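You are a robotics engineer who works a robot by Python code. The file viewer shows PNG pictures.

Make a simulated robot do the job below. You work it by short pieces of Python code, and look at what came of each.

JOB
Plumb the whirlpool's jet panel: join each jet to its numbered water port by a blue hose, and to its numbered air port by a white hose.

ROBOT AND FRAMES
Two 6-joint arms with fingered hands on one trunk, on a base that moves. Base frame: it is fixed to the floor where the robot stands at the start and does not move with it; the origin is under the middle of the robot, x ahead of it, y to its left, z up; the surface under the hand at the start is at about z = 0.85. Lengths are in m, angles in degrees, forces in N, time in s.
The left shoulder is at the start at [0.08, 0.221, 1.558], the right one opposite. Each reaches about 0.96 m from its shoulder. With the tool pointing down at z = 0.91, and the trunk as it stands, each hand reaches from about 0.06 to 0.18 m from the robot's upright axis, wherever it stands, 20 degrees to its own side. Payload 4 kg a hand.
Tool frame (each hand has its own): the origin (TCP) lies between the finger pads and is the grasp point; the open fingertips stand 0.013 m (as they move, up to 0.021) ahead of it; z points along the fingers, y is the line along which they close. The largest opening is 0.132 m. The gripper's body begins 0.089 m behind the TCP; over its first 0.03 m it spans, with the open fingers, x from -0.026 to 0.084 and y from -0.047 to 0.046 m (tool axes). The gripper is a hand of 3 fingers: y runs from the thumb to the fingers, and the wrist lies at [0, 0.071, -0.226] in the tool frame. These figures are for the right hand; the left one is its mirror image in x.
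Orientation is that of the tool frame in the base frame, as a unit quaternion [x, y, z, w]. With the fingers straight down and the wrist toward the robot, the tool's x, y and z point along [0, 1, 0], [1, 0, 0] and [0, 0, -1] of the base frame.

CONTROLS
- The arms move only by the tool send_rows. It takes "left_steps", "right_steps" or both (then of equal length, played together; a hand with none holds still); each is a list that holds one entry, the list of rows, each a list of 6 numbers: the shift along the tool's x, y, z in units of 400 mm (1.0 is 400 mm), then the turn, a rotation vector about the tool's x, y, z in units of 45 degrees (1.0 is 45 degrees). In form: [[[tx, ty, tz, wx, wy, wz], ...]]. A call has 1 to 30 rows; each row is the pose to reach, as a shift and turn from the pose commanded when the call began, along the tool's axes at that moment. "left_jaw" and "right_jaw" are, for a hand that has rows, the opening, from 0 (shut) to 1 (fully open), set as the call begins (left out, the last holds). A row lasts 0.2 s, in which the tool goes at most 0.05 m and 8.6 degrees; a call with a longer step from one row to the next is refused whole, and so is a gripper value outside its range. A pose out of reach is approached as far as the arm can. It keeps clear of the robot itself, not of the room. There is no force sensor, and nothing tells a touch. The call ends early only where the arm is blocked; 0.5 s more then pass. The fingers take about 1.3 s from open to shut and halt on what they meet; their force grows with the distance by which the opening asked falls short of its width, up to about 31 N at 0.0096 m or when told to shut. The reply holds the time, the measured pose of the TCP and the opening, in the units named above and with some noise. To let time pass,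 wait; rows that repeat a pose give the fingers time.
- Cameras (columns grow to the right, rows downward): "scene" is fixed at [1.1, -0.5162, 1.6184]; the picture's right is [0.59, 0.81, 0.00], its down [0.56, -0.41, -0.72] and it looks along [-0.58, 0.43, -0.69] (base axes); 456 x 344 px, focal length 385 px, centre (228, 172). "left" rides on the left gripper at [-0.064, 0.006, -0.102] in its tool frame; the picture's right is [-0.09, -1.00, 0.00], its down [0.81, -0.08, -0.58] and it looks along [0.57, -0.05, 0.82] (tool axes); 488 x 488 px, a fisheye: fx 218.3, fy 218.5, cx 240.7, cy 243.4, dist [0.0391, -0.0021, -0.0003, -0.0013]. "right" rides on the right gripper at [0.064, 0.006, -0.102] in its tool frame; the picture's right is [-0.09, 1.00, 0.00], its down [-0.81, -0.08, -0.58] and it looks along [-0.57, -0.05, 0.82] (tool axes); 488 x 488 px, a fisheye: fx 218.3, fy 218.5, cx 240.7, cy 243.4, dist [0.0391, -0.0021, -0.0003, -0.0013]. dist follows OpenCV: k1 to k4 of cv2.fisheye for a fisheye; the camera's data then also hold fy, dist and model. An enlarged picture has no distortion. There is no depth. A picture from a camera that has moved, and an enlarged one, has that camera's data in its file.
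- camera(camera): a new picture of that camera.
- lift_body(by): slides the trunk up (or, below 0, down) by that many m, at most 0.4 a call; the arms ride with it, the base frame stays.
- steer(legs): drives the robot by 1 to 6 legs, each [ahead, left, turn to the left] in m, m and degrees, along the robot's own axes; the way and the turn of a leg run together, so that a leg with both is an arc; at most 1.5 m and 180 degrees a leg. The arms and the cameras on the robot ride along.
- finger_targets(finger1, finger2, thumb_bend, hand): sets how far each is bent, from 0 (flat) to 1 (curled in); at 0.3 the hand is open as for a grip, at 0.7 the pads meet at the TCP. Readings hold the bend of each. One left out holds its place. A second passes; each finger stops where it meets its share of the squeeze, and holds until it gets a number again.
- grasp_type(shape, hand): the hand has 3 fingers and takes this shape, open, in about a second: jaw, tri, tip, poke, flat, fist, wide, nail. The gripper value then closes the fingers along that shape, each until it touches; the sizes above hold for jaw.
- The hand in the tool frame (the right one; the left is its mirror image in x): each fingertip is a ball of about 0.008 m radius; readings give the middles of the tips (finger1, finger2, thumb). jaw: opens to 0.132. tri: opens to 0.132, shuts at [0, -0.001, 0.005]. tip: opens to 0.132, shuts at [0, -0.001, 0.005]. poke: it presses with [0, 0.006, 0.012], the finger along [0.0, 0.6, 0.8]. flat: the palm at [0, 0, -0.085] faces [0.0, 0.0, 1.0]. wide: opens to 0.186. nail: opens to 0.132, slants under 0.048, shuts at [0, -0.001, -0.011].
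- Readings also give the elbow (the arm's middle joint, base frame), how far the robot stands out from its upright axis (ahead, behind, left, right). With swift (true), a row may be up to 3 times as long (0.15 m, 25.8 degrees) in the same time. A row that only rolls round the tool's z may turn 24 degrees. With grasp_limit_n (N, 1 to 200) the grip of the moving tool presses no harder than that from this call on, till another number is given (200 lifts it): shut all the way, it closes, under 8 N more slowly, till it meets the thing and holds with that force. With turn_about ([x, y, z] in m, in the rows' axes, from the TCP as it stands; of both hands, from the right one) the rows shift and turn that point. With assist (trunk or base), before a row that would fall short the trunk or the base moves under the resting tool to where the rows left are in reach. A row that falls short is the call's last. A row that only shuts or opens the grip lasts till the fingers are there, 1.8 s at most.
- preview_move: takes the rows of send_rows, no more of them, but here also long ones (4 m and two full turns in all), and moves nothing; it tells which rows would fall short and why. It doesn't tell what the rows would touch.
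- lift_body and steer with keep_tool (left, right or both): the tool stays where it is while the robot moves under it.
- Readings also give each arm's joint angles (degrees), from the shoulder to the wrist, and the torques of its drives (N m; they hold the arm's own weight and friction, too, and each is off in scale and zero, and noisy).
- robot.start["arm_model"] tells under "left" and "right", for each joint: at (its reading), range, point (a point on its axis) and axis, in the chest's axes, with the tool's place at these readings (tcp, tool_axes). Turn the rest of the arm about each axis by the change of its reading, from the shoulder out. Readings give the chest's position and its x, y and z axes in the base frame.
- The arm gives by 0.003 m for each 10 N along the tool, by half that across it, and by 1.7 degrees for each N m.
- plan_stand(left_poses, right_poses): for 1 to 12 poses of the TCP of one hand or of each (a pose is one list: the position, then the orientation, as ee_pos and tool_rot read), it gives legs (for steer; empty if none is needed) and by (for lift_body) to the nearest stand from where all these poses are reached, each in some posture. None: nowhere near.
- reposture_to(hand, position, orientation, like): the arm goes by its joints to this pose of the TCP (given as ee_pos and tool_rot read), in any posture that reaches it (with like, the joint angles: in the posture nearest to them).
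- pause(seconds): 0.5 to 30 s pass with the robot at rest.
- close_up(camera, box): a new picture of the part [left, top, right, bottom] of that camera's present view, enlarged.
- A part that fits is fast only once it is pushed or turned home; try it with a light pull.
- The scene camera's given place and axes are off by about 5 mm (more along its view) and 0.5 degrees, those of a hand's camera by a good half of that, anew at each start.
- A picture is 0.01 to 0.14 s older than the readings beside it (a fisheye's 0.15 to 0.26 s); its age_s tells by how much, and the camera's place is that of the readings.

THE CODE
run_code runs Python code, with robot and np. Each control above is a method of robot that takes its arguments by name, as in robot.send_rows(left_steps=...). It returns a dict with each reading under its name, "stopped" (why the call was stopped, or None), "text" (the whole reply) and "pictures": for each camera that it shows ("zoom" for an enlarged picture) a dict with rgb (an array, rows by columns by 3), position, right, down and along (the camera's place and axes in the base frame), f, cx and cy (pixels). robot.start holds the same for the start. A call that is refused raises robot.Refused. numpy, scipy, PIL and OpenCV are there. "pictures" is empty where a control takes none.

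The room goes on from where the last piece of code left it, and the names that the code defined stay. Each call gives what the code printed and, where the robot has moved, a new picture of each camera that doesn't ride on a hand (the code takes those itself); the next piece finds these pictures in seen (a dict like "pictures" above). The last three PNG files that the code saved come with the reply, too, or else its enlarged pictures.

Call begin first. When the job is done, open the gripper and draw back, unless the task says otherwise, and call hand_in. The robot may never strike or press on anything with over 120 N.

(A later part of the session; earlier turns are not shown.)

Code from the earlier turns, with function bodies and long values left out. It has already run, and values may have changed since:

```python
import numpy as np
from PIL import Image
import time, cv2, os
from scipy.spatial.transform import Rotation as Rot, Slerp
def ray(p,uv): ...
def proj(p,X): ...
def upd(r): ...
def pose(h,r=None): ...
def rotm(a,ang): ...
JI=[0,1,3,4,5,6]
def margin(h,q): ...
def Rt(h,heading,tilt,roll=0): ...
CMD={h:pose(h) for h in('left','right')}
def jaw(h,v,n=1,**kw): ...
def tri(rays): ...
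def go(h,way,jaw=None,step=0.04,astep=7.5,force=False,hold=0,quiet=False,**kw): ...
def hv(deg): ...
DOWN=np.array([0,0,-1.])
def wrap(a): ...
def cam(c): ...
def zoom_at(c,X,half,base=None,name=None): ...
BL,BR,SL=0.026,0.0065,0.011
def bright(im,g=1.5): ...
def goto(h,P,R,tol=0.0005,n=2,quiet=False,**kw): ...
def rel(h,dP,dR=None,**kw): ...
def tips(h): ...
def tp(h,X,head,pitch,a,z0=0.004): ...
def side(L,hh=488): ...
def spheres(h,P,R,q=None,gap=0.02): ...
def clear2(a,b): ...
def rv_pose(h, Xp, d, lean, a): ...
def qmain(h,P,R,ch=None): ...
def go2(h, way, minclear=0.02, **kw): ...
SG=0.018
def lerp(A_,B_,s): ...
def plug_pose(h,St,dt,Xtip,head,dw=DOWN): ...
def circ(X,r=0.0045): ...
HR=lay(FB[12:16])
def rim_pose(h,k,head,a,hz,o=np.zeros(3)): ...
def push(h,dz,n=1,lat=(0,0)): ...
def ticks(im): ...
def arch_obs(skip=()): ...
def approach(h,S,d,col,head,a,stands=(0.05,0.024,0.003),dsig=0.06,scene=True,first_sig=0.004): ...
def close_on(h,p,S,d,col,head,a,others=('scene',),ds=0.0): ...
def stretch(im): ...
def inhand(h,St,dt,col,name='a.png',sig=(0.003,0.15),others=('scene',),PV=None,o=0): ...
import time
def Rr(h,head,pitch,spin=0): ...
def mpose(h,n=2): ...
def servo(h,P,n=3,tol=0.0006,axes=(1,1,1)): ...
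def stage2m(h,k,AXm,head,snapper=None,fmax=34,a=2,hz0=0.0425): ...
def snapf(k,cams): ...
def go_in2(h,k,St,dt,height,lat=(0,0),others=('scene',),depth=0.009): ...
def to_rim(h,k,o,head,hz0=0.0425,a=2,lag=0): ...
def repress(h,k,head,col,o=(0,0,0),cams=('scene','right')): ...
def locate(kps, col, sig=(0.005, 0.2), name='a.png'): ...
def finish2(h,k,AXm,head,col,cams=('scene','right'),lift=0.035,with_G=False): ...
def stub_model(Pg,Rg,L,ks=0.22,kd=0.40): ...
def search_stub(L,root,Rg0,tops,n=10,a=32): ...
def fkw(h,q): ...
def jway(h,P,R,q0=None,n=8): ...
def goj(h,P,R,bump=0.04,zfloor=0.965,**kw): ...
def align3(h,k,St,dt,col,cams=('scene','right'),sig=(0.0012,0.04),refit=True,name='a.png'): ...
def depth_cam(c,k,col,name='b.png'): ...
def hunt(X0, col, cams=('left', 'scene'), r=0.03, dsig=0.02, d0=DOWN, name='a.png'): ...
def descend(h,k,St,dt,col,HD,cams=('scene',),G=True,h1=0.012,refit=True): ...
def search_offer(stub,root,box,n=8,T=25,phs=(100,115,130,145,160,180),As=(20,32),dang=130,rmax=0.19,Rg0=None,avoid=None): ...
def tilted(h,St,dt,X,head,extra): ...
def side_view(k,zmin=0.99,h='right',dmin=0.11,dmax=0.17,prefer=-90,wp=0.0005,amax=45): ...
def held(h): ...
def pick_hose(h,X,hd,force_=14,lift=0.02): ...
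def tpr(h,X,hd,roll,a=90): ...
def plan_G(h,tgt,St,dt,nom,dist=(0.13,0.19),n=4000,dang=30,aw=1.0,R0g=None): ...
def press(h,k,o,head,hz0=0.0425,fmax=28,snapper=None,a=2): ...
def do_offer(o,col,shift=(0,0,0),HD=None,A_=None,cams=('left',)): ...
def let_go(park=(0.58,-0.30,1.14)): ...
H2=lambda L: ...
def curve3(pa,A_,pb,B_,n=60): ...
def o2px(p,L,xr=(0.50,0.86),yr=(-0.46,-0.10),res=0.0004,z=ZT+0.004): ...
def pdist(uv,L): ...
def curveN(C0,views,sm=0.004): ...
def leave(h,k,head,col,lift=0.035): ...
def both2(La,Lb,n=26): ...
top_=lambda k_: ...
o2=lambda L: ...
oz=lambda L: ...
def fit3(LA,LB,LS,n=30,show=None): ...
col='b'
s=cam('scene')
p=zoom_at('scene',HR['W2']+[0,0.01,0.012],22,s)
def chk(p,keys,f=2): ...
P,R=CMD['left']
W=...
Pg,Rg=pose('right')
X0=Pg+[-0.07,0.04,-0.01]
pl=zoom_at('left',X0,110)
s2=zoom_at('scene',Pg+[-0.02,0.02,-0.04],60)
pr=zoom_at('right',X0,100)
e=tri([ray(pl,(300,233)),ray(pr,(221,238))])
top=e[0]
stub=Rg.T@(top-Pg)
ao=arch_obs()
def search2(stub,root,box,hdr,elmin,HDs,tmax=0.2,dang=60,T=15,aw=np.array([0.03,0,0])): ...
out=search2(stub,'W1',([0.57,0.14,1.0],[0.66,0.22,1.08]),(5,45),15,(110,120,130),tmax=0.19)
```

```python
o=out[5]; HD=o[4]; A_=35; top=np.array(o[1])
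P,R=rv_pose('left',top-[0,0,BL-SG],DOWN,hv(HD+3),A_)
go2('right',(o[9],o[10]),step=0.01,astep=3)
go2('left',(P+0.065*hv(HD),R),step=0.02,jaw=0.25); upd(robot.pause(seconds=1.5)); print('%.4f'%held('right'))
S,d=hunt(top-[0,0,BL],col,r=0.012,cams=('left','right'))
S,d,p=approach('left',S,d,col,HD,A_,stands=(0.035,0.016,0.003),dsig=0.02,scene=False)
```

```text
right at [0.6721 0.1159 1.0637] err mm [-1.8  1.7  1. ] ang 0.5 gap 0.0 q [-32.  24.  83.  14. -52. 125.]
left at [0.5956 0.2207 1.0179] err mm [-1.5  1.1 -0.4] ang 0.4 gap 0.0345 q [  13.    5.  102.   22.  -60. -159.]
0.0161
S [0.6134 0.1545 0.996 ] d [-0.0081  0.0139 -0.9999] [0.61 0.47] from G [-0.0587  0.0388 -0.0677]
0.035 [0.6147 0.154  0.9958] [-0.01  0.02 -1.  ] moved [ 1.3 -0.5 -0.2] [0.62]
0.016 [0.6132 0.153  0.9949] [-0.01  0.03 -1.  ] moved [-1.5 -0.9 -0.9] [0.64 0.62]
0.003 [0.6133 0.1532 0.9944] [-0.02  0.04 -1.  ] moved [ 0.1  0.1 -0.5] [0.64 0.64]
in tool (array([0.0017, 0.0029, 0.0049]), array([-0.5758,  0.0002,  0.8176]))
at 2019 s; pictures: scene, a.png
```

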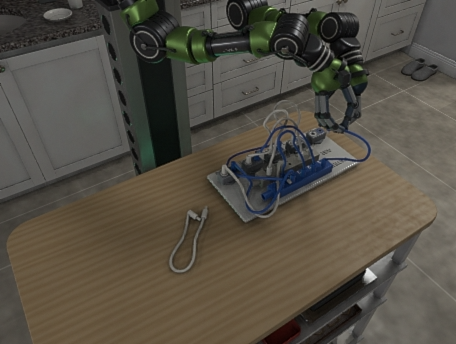

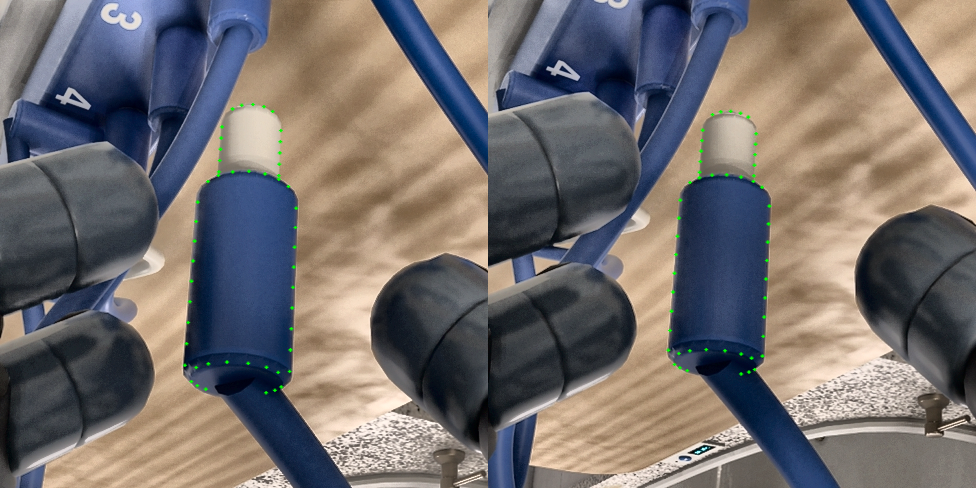

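```python
St,dt,PV=close_on('left',p,S,d,col,HD,A_,ds=0,others=())
```

```text
[[-0.0121, 0.0123, 0.0059], [0.012, 0.0057, 0.0039], [-0.0004, -0.0112, 0.0037]] 0.0043
in hand: shoulder [-9.4 -1.9 17.8] dir [-0.445 -0.26   0.857] tip [-14.8  -5.   28.1] a 27 s 15.3 q [0.55] sh []
at 2023 s; pictures: scene, a.png
```

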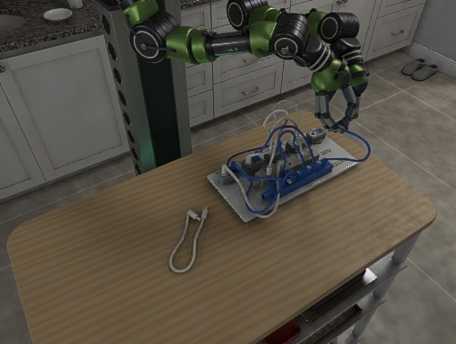

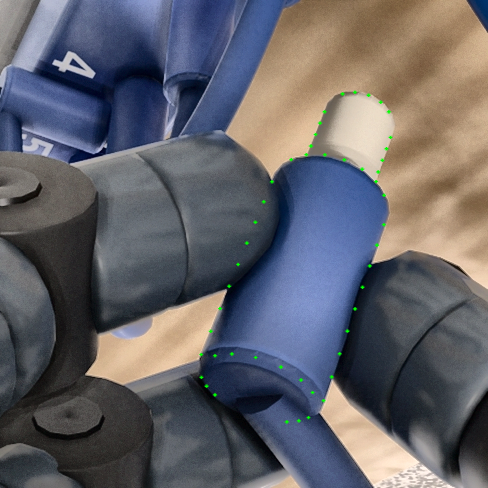

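```python
jaw('right',0.16,n=4); P,R=CMD['right']
go2('right',[(P-0.025*R[:,2]+[0.004,-0.004,0],R),(P-0.06*R[:,2]+[0.01,-0.025,0.01],R)],step=0.012,minclear=0.0)
P,R=CMD['right']
go2('right',[(P+[0,-0.10,0.05],lerp((P,R),(P,Rt('right',-30,15)),0.5)[1]),(np.array([0.63,-0.24,1.16]),Rt('right',-30,15))],step=0.025,astep=6,minclear=0.01)
upd(robot.pause(seconds=0.5)); St,dt,PV=inhand('left',St,dt,col)
Image.fromarray(side([bright(cam('left')['rgb'],1.3),bright(zoom_at('scene',np.array([0.62,0.13,0.99]),55)['rgb'],1.3)])).save('b.png')
```

```text
right at [0.6502 0.091  1.1251] err mm [-1.1 -0.4  2. ] ang 0.5 gap 0.0227 q [-31.  22.  96.  13. -63. 127.]
right at [ 0.6304 -0.2391  1.1606] err mm [0.4 0.9 0.6] ang 0.4 gap 0.0227 q [  6.  23. 109.  31. -99. 122.]
in hand: shoulder [-9.1 -1.8 17.3] dir [-0.438 -0.264  0.859] tip [-14.3  -5.   27.6] a 27 s 14.6 q [0.58 0.44] sh [array([-1.8, -0.5,  1.2])]
at 2032 s; pictures: scene, a.png, b.png
```

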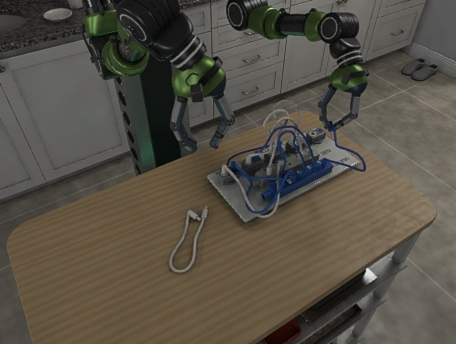

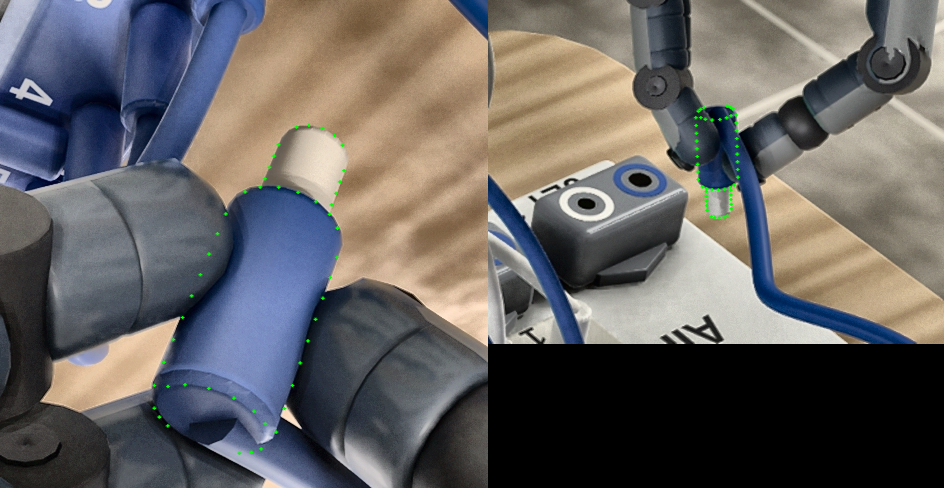

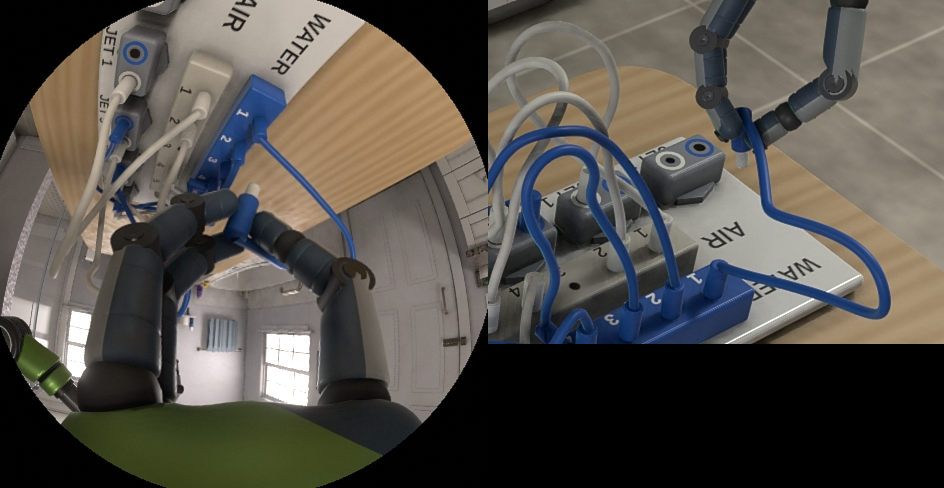

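```python
k='J1w'; HD=114
W=[plug_pose('left',St,dt,X,h) for X,h in (([0.56,0.195,0.985],116),(HR[k]+[0.002,0.012,0.036],HD))]
for w in W+[plug_pose('left',St,dt,HR[k],HD),rim_pose('left',k,HD,2,0.03),rim_pose('left',k,HD,2,0.09)]:
    q=qmain('left',*w); sl=spheres('left',*w,q,0.01); print(np.round(q[JI]),round(margin('left',q)),round(float(clear2(sl,ao)),3),round(float((sl[0][27:,2]-sl[1][27:]).min()),3))
go2('left',W,step=0.01,astep=3); upd(robot.pause(seconds=0.6))
St,dt,PV=inhand('left',St,dt,col)
Image.fromarray(side([bright(cam('left')['rgb'],1.3),bright(zoom_at('scene',np.array([0.58,0.14,0.96]),50)['rgb'],1.3)])).save('b.png')
```

```text
[   9.   11.   99.   16.  -79. -156.] 16 0.046 1.057
[   7.    3.   99.   17.  -72. -159.] 13 0.021 1.002
[   6.    2.   94.   16.  -66. -159.] 13 0.004 0.966
[ -11.   -0.  100.  -23.  -66. -141.] 31 0.0 1.008
[ -11.    1.  108.  -21.  -75. -145.] 27 0.011 1.068
left at [0.5191 0.1772 0.9614] err mm [ 0.1 -0.1  0.6] ang 0.5 gap 0.0044 q [   7.    3.  100.   17.  -73. -159.]
in hand: shoulder [-9.4 -2.  17. ] dir [-0.453 -0.285  0.845] tip [-14.8  -5.4  27.1] a 28 s 14.5 q [0.51 0.37] sh [array([-1. ,  0.1,  0.9])]
at 2036 s; pictures: scene, a.png, b.png
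```

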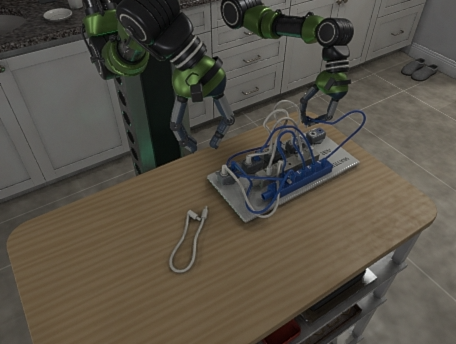

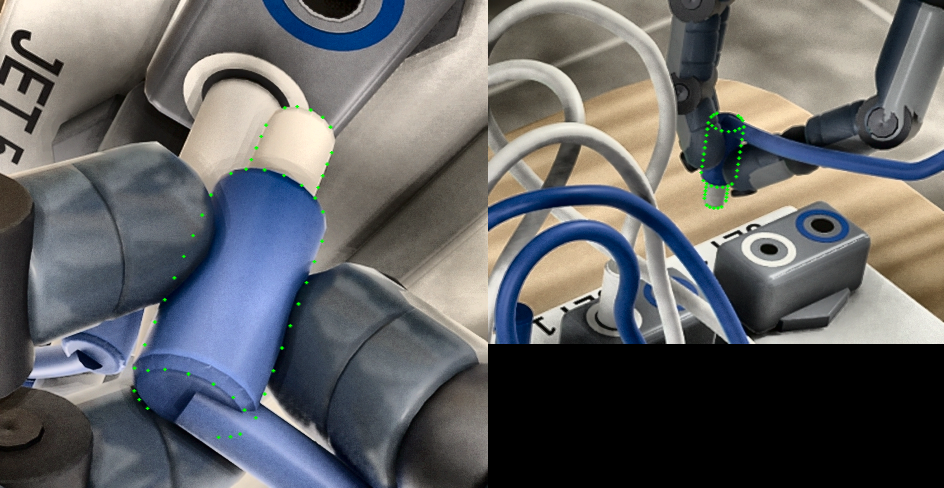

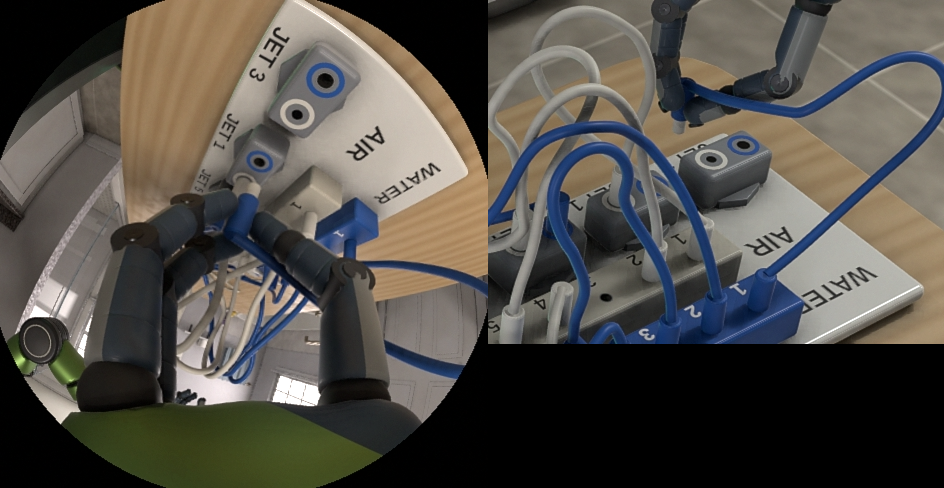

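```python
err,d=descend('left',k,St,dt,col,HD,cams=('scene',),G=False,h1=0.012,refit=False)
```

```text
[('left', [1.6, 0.6, 2.1], 2, True), ('scene', [-0.3, 0.0, -0.1], 2, False)]
tip-hole: kinematic [ 0.5  1.3 11.5] fitted [ 0.5  1.3 11.5] tilt [-0.2 -0.3] None
[('left', [2.8, 1.0, -0.2], 1, False), ('scene', [-0.1, -0.0, 0.0], 1, False)]
tip-hole: kinematic [0.2 0.4 4.1] fitted [0.2 0.4 4.1] tilt [0.1 0.1] None
at 2040 s; pictures: scene, c.png, a.png, b.png
```

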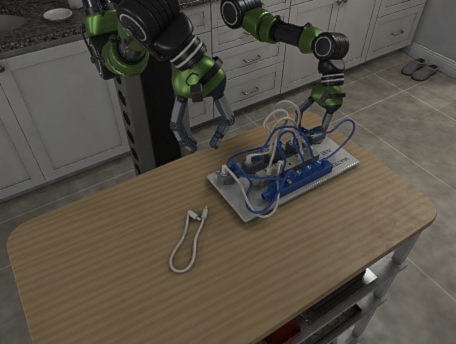

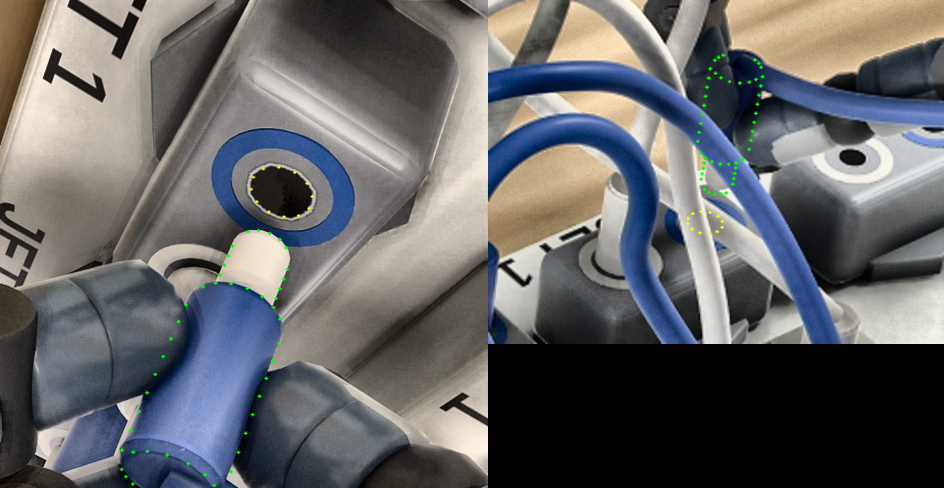

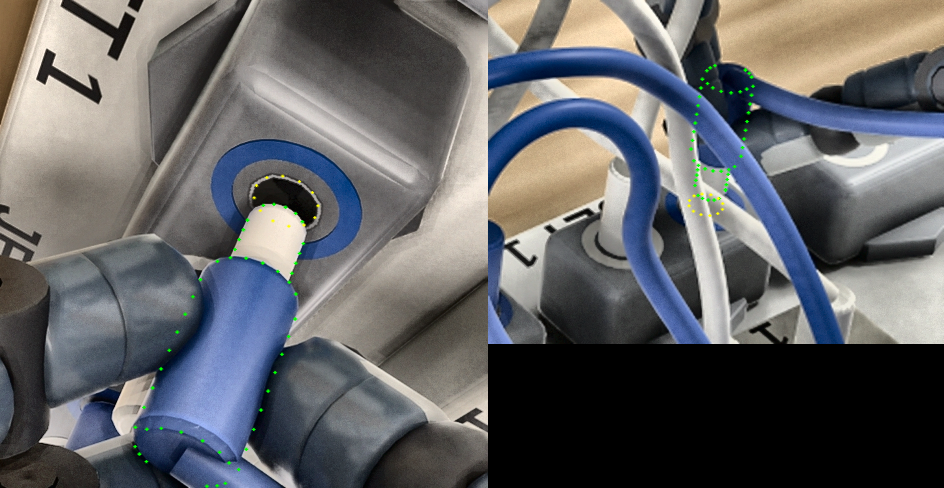

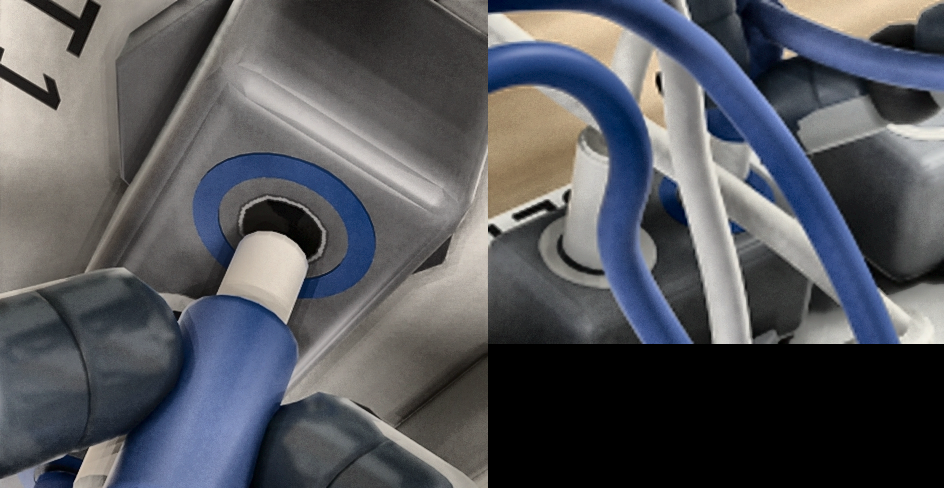

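```python
AXm=go_in2('left',k,St,dt,0.0035,lat=(-0.0002,-0.0002))
```

```text
stage1 (cmd, meas, F) [(1.5, -0.7, -1.3), (4.0, 1.7, 2.8), (6.5, 3.6, 4.7), (9.0, 6.3, 5.7)]
axis (measured) [0.8 1.2 1. ]
at 2045 s; pictures: scene, b.png
```

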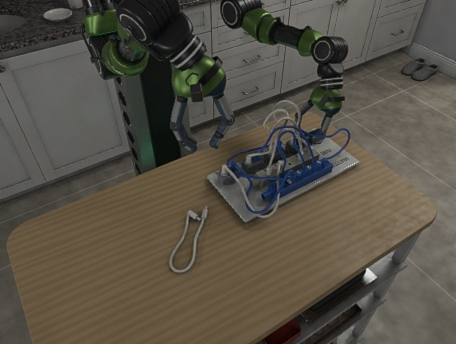

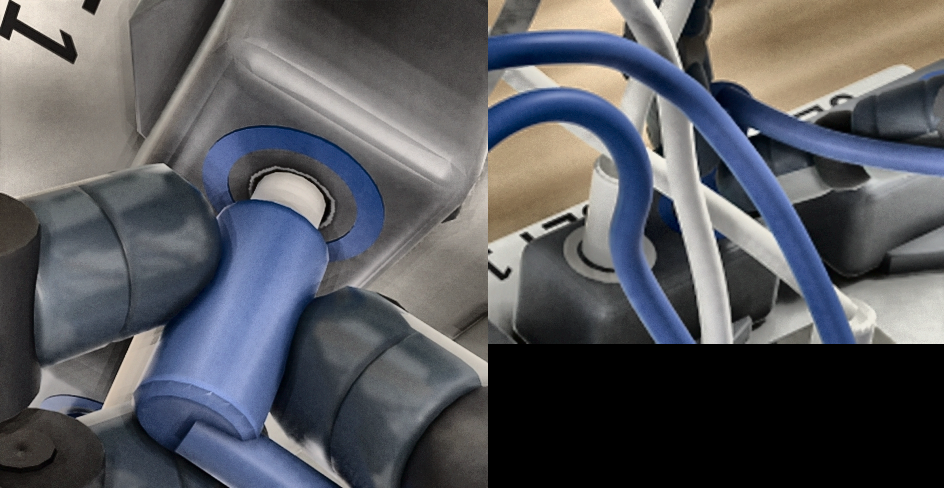

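```python
push('left',0.0015); HD=110
r=finish2('left',k,HR[k]+[0.002,0.002,0],HD,'b',cams=('scene',))
```

```text
servo [ 0.1 -0.4  0.3]
press (tips above face, F, x, y) [(40.3, 9.0, 1.7, -1.2), (38.4, 8.0, -0.4, 0.5), (37.9, 15.0, -0.2, -0.0), (35.0, 17.0, 1.2, -1.0), (32.4, 12.0, 2.4, 0.6), (31.1, 16.0, -0.1, 1.4), (29.5, 20.0, 0.2, 0.6)]
J1w shoulder above face 0.6 mm tilt [-0.1 -2. ] [0.47 0.14] ['J3w', 'J3a']
at 2065 s; pictures: scene, b.png, a.png
```

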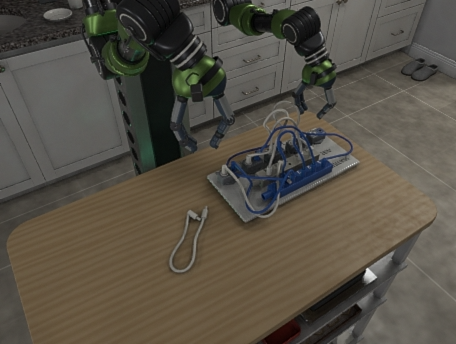

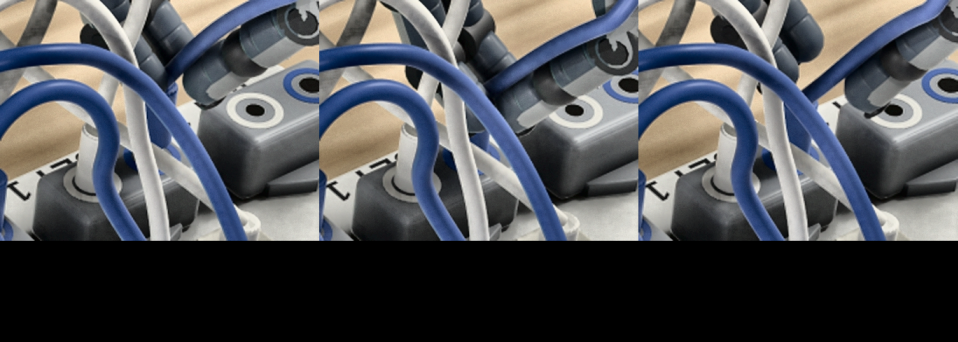

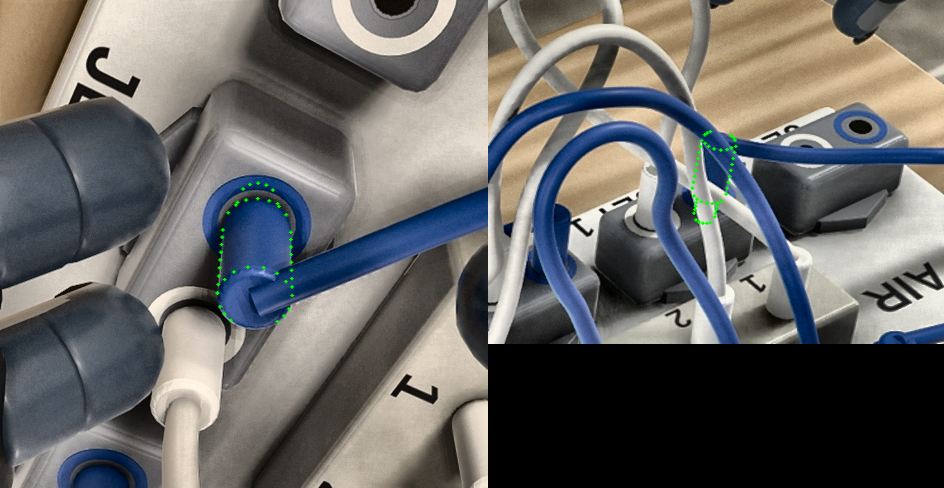

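```python
P,R=CMD['left']
go2('left',[(P+0.02*hv(HD)+[0,0,0.03],R),tp('left',[0.50,0.25,1.05],128,90,35)],step=0.015,jaw=1.0); upd(robot.pause(seconds=0.8))
pl=zoom_at('left',np.array([0.57,0.11,0.95]),120); ps=zoom_at('scene',np.array([0.58,0.10,0.97]),68)
Image.fromarray(ticks(cv2.resize(bright(pl['rgb'],1.3),None,fx=2,fy=2,interpolation=cv2.INTER_CUBIC))).save('a.png')
Image.fromarray(ticks(cv2.resize(bright(ps['rgb'],1.3),None,fx=2,fy=2,interpolation=cv2.INTER_CUBIC))).save('b.png')
```

```text
left at [0.4985 0.2548 1.0547] err mm [-0.1  3.   1.4] ang 0.1 gap 0.1319 q [  18.  -11.  125.   12.  -64. -147.]
at 2068 s; pictures: scene, a.png, b.png
```

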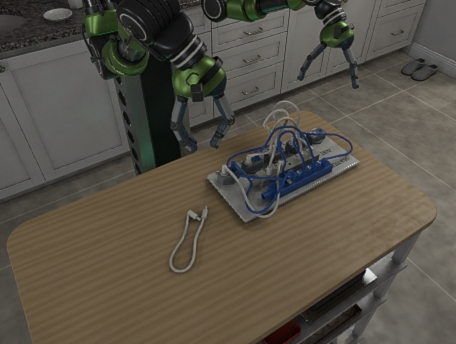

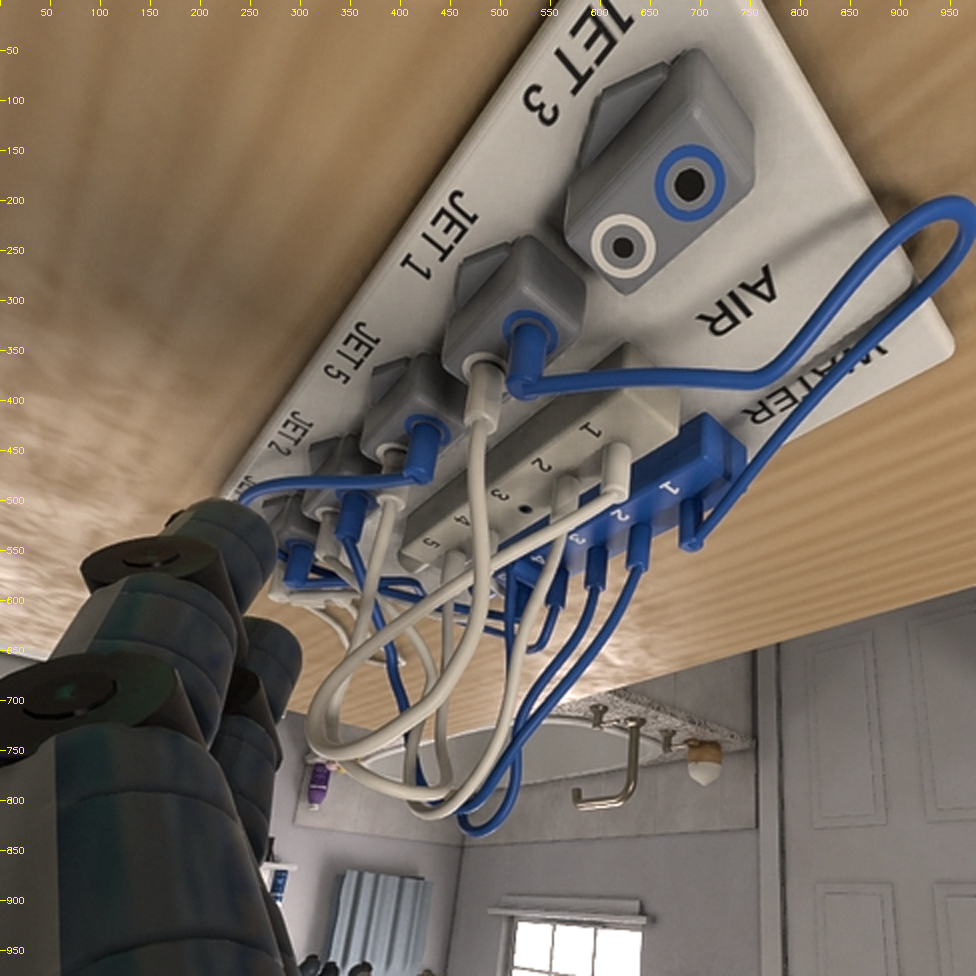

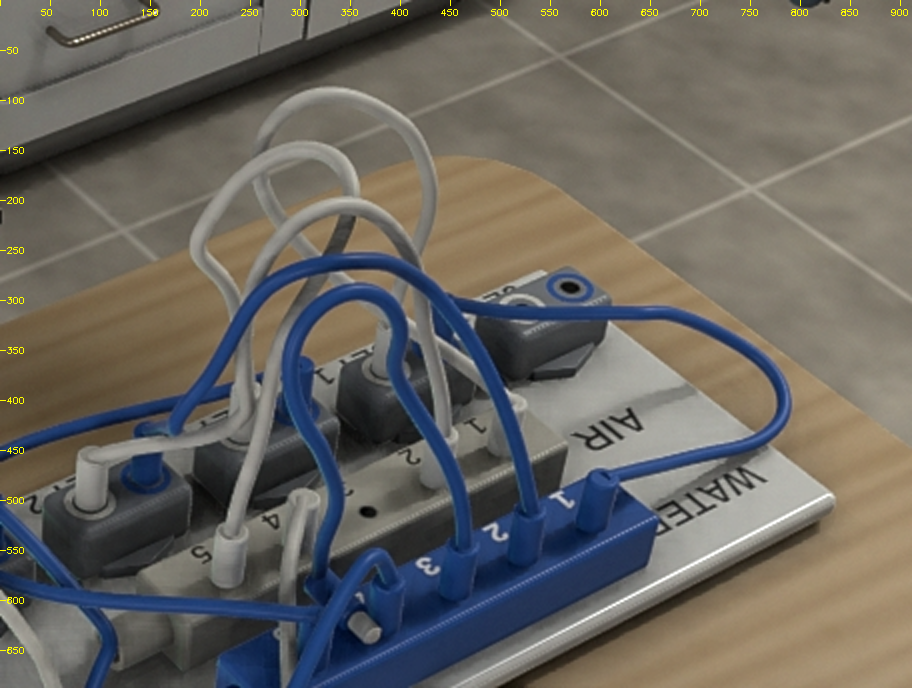

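```python
w1=both2([(385,330),(400,290),(420,245),(431,195),(422,145),(390,110),(340,95),(295,103),(265,135),(262,185),(285,228),(340,275),(400,315),(460,362),(512,402)],
         [(481,425),(474,480),(482,560),(475,620),(445,685),(395,730),(345,752),(320,745),(316,715),(340,670),(400,620),(480,570),(560,525),(613,497)])
i=np.argmax(w1[:,2]); Xa=w1[i]; t=w1[i+1]-w1[i-1]; ha=np.degrees(np.arctan2(t[1],t[0])); print(i,Xa,ha,np.round(w1[i-2:i+3],3), 'along',np.linalg.norm(np.diff(np.vstack([top_('J1a'),w1[:i+1]]),axis=0),axis=1).sum())
for X,h in ((Xa,ha),([0.535,0.15,1.04],ha+60),([0.565,0.19,1.01],-15),([0.59,0.235,0.94],-30)):
    q=qmain('left',*tp('left',X,h,0,90)); print(None if q is None else (np.round(q[JI]),round(margin('left',q))))
```

```text
len 0.297 [[0.521, 0.123, 0.927], [0.519, 0.131, 0.948], [0.523, 0.134, 0.97], [0.526, 0.132, 0.993], [0.524, 0.126, 1.017], [0.516, 0.114, 1.036], [0.506, 0.095, 1.047], [0.498, 0.073, 1.043], [0.5, 0.063, 1.023], [0.508, 0.067, 1.002], [0.519, 0.079, 0.985], [0.532, 0.093, 0.97], [0.545, 0.107, 0.956]]
13 [0.501  0.0838 1.0469] -107.2139081524959 [[0.511 0.105 1.042]
 [0.506 0.095 1.047]
 [0.501 0.084 1.047]
 [0.498 0.073 1.043]
 [0.498 0.064 1.034]] along 0.17159250705387188
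(array([ -18.,   23.,   89.,    1., -152.,    1.]), -37)
(array([  -3.,   22.,   89.,   40., -135.,   68.]), -20)
(array([   4.,   21.,   86.,   42., -116.,   87.]), -1)
(array([   8.,   28.,   64.,   34., -115.,   60.]), 0)
at 2068 s; pictures: none, as the robot has not moved
```

```python
Xa=np.array([0.5045,0.092,1.0445])
for X,h in ((Xa+[0,0,0.04],84),(Xa,80),(Xa,84),([0.535,0.15,1.04],125),([0.565,0.19,1.01],160),([0.59,0.235,0.94],150)):
    P,R=tp('left',X,h,0,90); q=qmain('left',P,R); sl=spheres('left',P,R,q,0.015)
    print(np.round(q[JI]),round(margin('left',q)),round(float(clear2(sl,arch_obs(skip=('A1',)))),3))
```

```text
[ -19.    6.  120.   -8.  -87. -170.] 2 0.034
[ -18.    3.  116.   -5.  -80. -173.] -1 0.017
[ -19.    3.  116.   -8.  -80. -169.] 3 0.018
[ -16.    9.  109.  -30.  -89. -137.] 26 0.053
[ -12.   16.   94.  -40. -100. -109.] 15 0.065
[  -6.   15.   83.  -36.  -81. -114.] 34 0.085
at 2068 s; pictures: none, as the robot has not moved
```

```python
Xa=np.array([0.5045,0.092,1.043]); P,R=tp('left',Xa,86,0,90)
go2('left',[tp('left',[0.50,0.19,1.11],112,90,18),(P+[0,0,0.04],R)],step=0.02,astep=5,jaw=0.022/0.132); upd(robot.pause(seconds=0.5))
p1=zoom_at('left',Xa,80); im1=bright(p1['rgb'],1.2)
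for uv in proj(p1,w1): cv2.circle(im1,tuple(np.round(uv).astype(int)),2,(255,0,0),-1)
Image.fromarray(im1).save('a.png')
```

```text
left at [0.5039 0.0938 1.0885] err mm [-0.6  1.8  1.5] ang 0.4 gap 0.0236 q [ -19.    6.  121.  -10.  -88. -168.]
at 2072 s; pictures: scene, a.png
```

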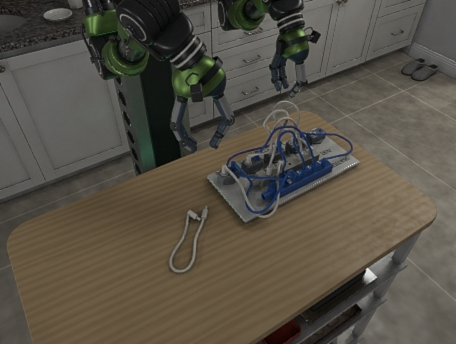

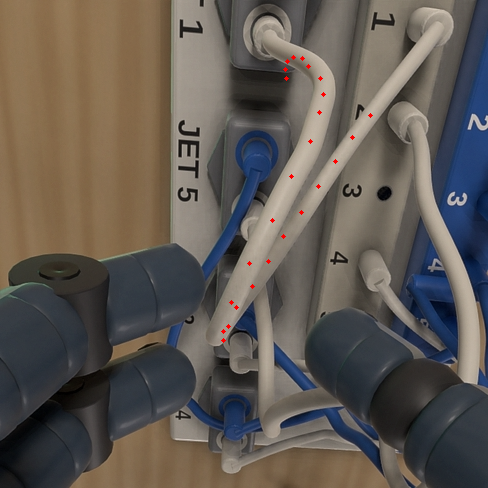

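```python
P,R=tp('left',Xa+[-0.0015,0,0],86,0,90); goto('left',P,R,step=0.012,quiet=True)
im0=bright(zoom_at('left',Xa,80)['rgb'],1.2)
jaw('left',0.0,n=8,grasp_limit_n=6); print('%.4f'%held('left'))
if held('left')>0.013:
    go2('left',[tp('left',[0.515,0.125,1.045],105,0,90),tp('left',[0.535,0.155,1.035],128,0,90)],step=0.008,astep=4); print('%.4f'%held('left'))
Image.fromarray(side([im0,bright(cam('left')['rgb'],1.2),bright(zoom_at('scene',np.array([0.56,0.13,0.99]),50)['rgb'],1.3)])).save('a.png')
```

```text
0.0176
left at [0.5347 0.1562 1.0405] err mm [-0.3  1.2  1.5] ang 0.4 gap 0.0 q [ -15.    8.  110.  -31.  -90. -134.]
0.0123
at 2079 s; pictures: scene, a.png
```

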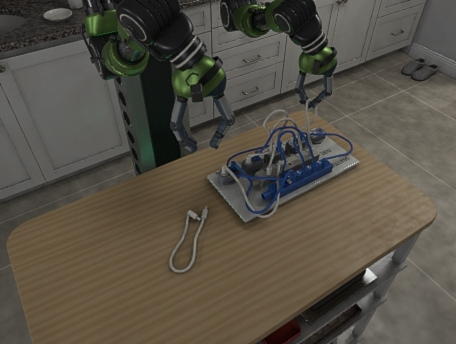

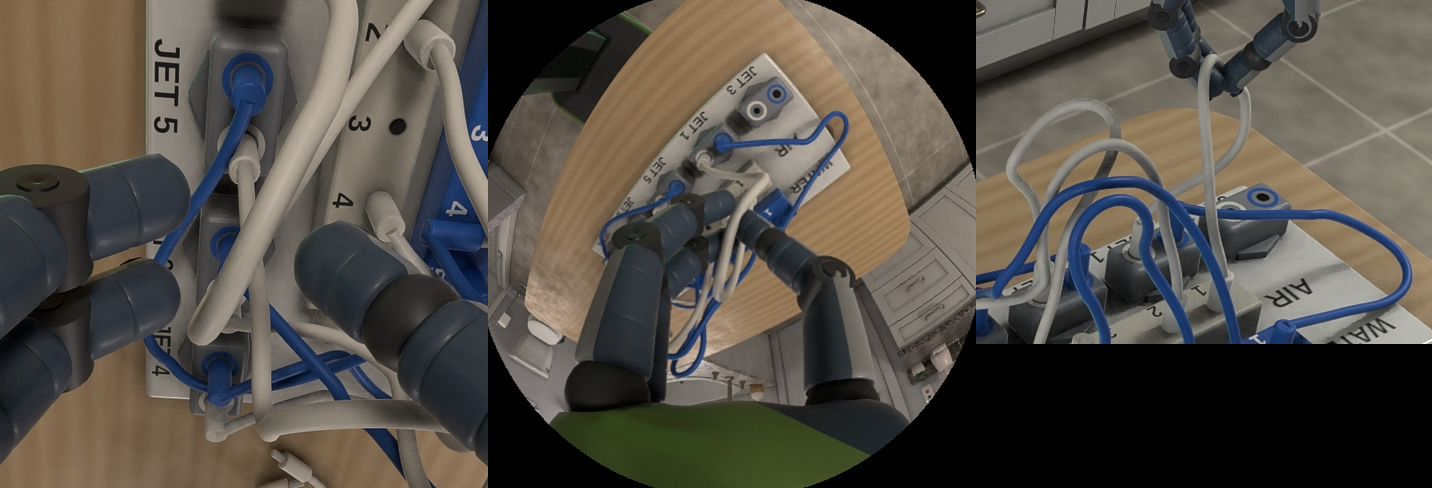

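```python
L=[]
for X,h in (([0.562,0.19,1.005],150),([0.585,0.225,0.955],150)):
    go2('left',tp('left',X,h,0,90),step=0.008,astep=4,quiet=True); print('%.4f'%held('left')); L.append(bright(zoom_at('scene',np.array([0.57,0.15,0.97]),50)['rgb'],1.3))
Image.fromarray(side(L+[bright(cam('left')['rgb'],1.2)])).save('a.png')
```

```text
0.0123
0.0123
at 2083 s; pictures: scene, a.png
```

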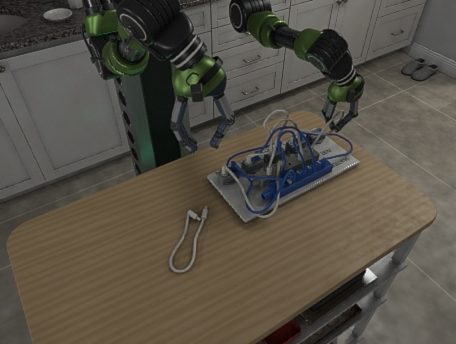

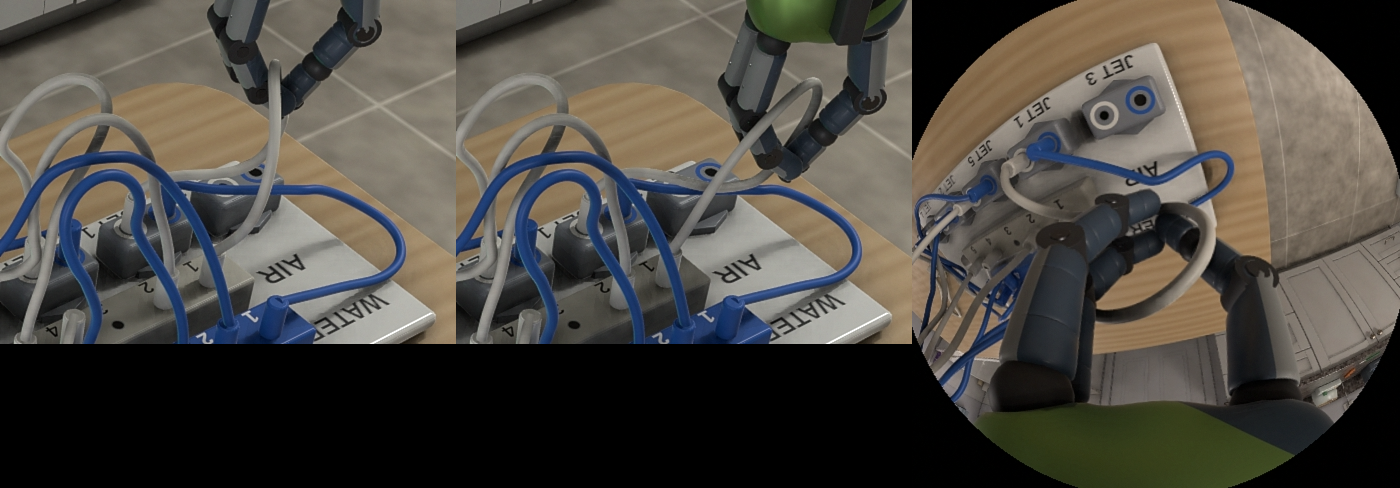

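```python
L=[]
jaw('left',0.3,n=6); L.append(bright(zoom_at('scene',np.array([0.57,0.15,0.97]),50)['rgb'],1.3))
rel('left',0.02*hv(150)+[0,0,0.012],step=0.008); L.append(bright(zoom_at('scene',np.array([0.57,0.15,0.97]),50)['rgb'],1.3))
Image.fromarray(side(L+[bright(cam('left')['rgb'],1.2)])).save('a.png')
```

```text
at 2086 s; pictures: scene, a.png
```

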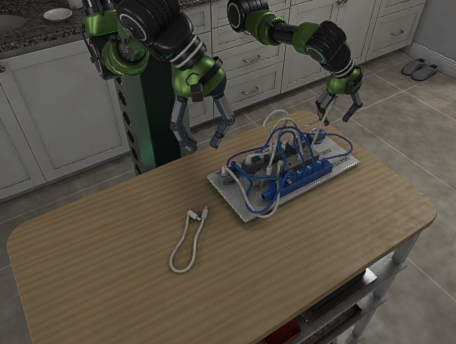

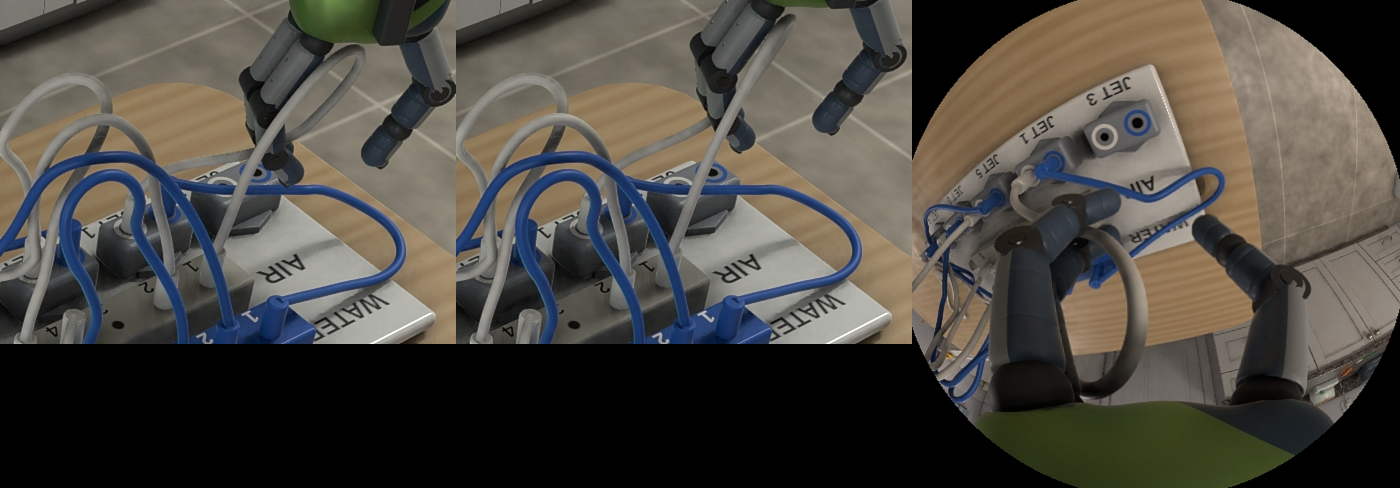

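```python
L=[]; snap=lambda: L.append(bright(zoom_at('scene',np.array([0.56,0.15,1.0]),50)['rgb'],1.3))
go('left',(CMD['left'][0]+0.02*hv(50)+[0,0,0.005],CMD['left'][1]),jaw=0.9,step=0.004,quiet=True); snap()
l1=bright(cam('left')['rgb'],1.2)
rel('left',[0,0,0.025],step=0.008); snap()
Image.fromarray(np.vstack([side(L,344),np.pad(side([l1,bright(cam('left')['rgb'],1.2)]),((0,0),(0,0),(0,0)))[:,:912]])).save('a.png')
```

```text
at 2089 s; pictures: scene, a.png
```

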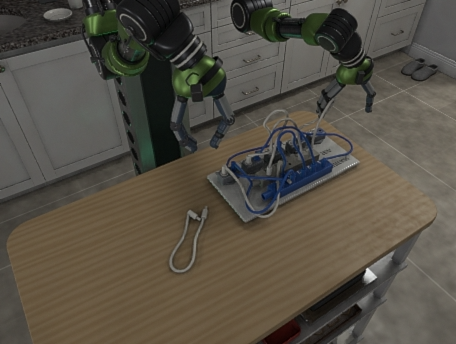

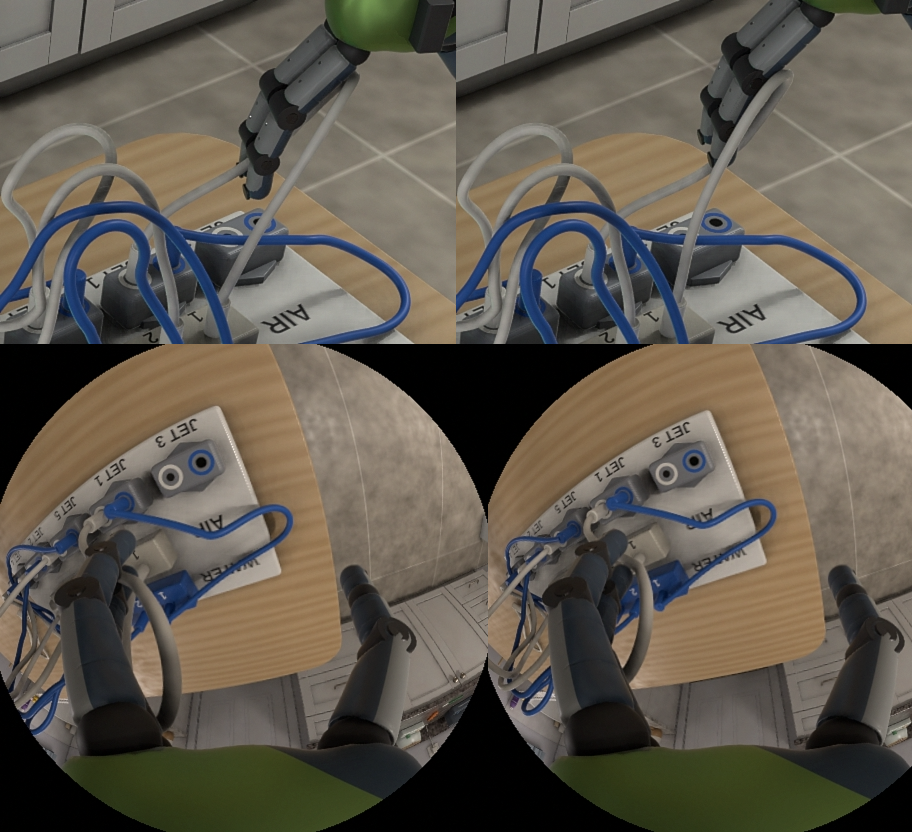

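```python
L=[]
for i in range(3):
    rel('left',[0,0,0.022],step=0.008); upd(robot.pause(seconds=0.5)); snap()
print(tips('left'))
Image.fromarray(side(L,344)).save('a.png'); Image.fromarray(bright(cam('left')['rgb'],1.2)).save('b.png')
```

```text
[[0.5356 0.1987 1.0622]
 [0.5557 0.1864 1.0621]
 [0.6118 0.3114 1.0626]]
at 2095 s; pictures: scene, a.png, b.png
```

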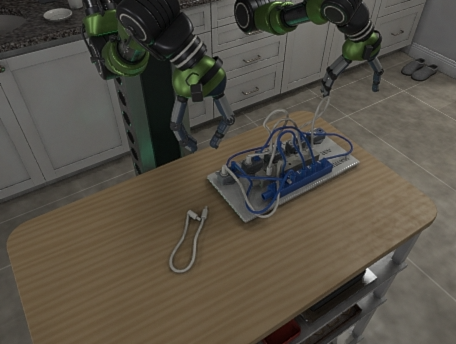

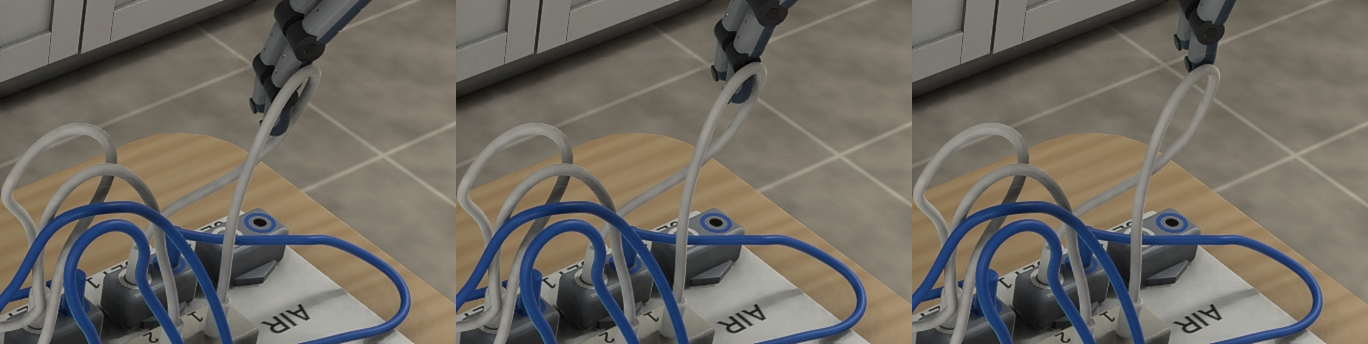

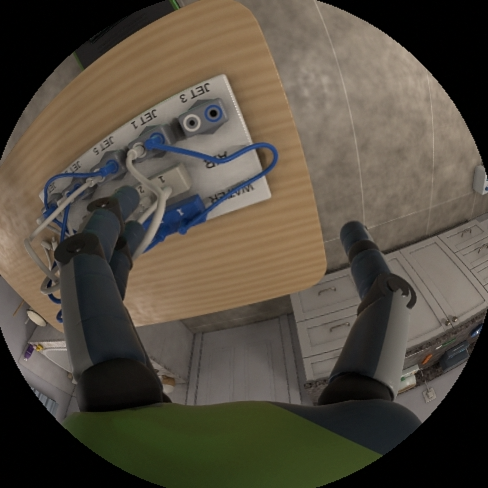

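```python
rel('left',[-0.01,0.01,0.03],step=0.012)
go2('left',[tp('left',[0.53,0.29,1.10],138,90,15),tp('left',[0.47,0.25,1.05],135,90,35)],step=0.02,jaw=1.0); upd(robot.pause(seconds=0.8))
pl=zoom_at('left',np.array([0.57,0.11,0.97]),115); ps=zoom_at('scene',np.array([0.58,0.10,0.98]),68)
Image.fromarray(ticks(cv2.resize(bright(pl['rgb'],1.3),None,fx=2,fy=2,interpolation=cv2.INTER_CUBIC))).save('a.png')
Image.fromarray(ticks(cv2.resize(bright(ps['rgb'],1.3),None,fx=2,fy=2,interpolation=cv2.INTER_CUBIC))).save('b.png')
```

```text
left at [0.4673 0.2521 1.054 ] err mm [-1.1  0.5  0.7] ang 0.5 gap 0.1321 q [  16.  -18.  130.    5.  -62. -138.]
at 2099 s; pictures: scene, a.png, b.png
```

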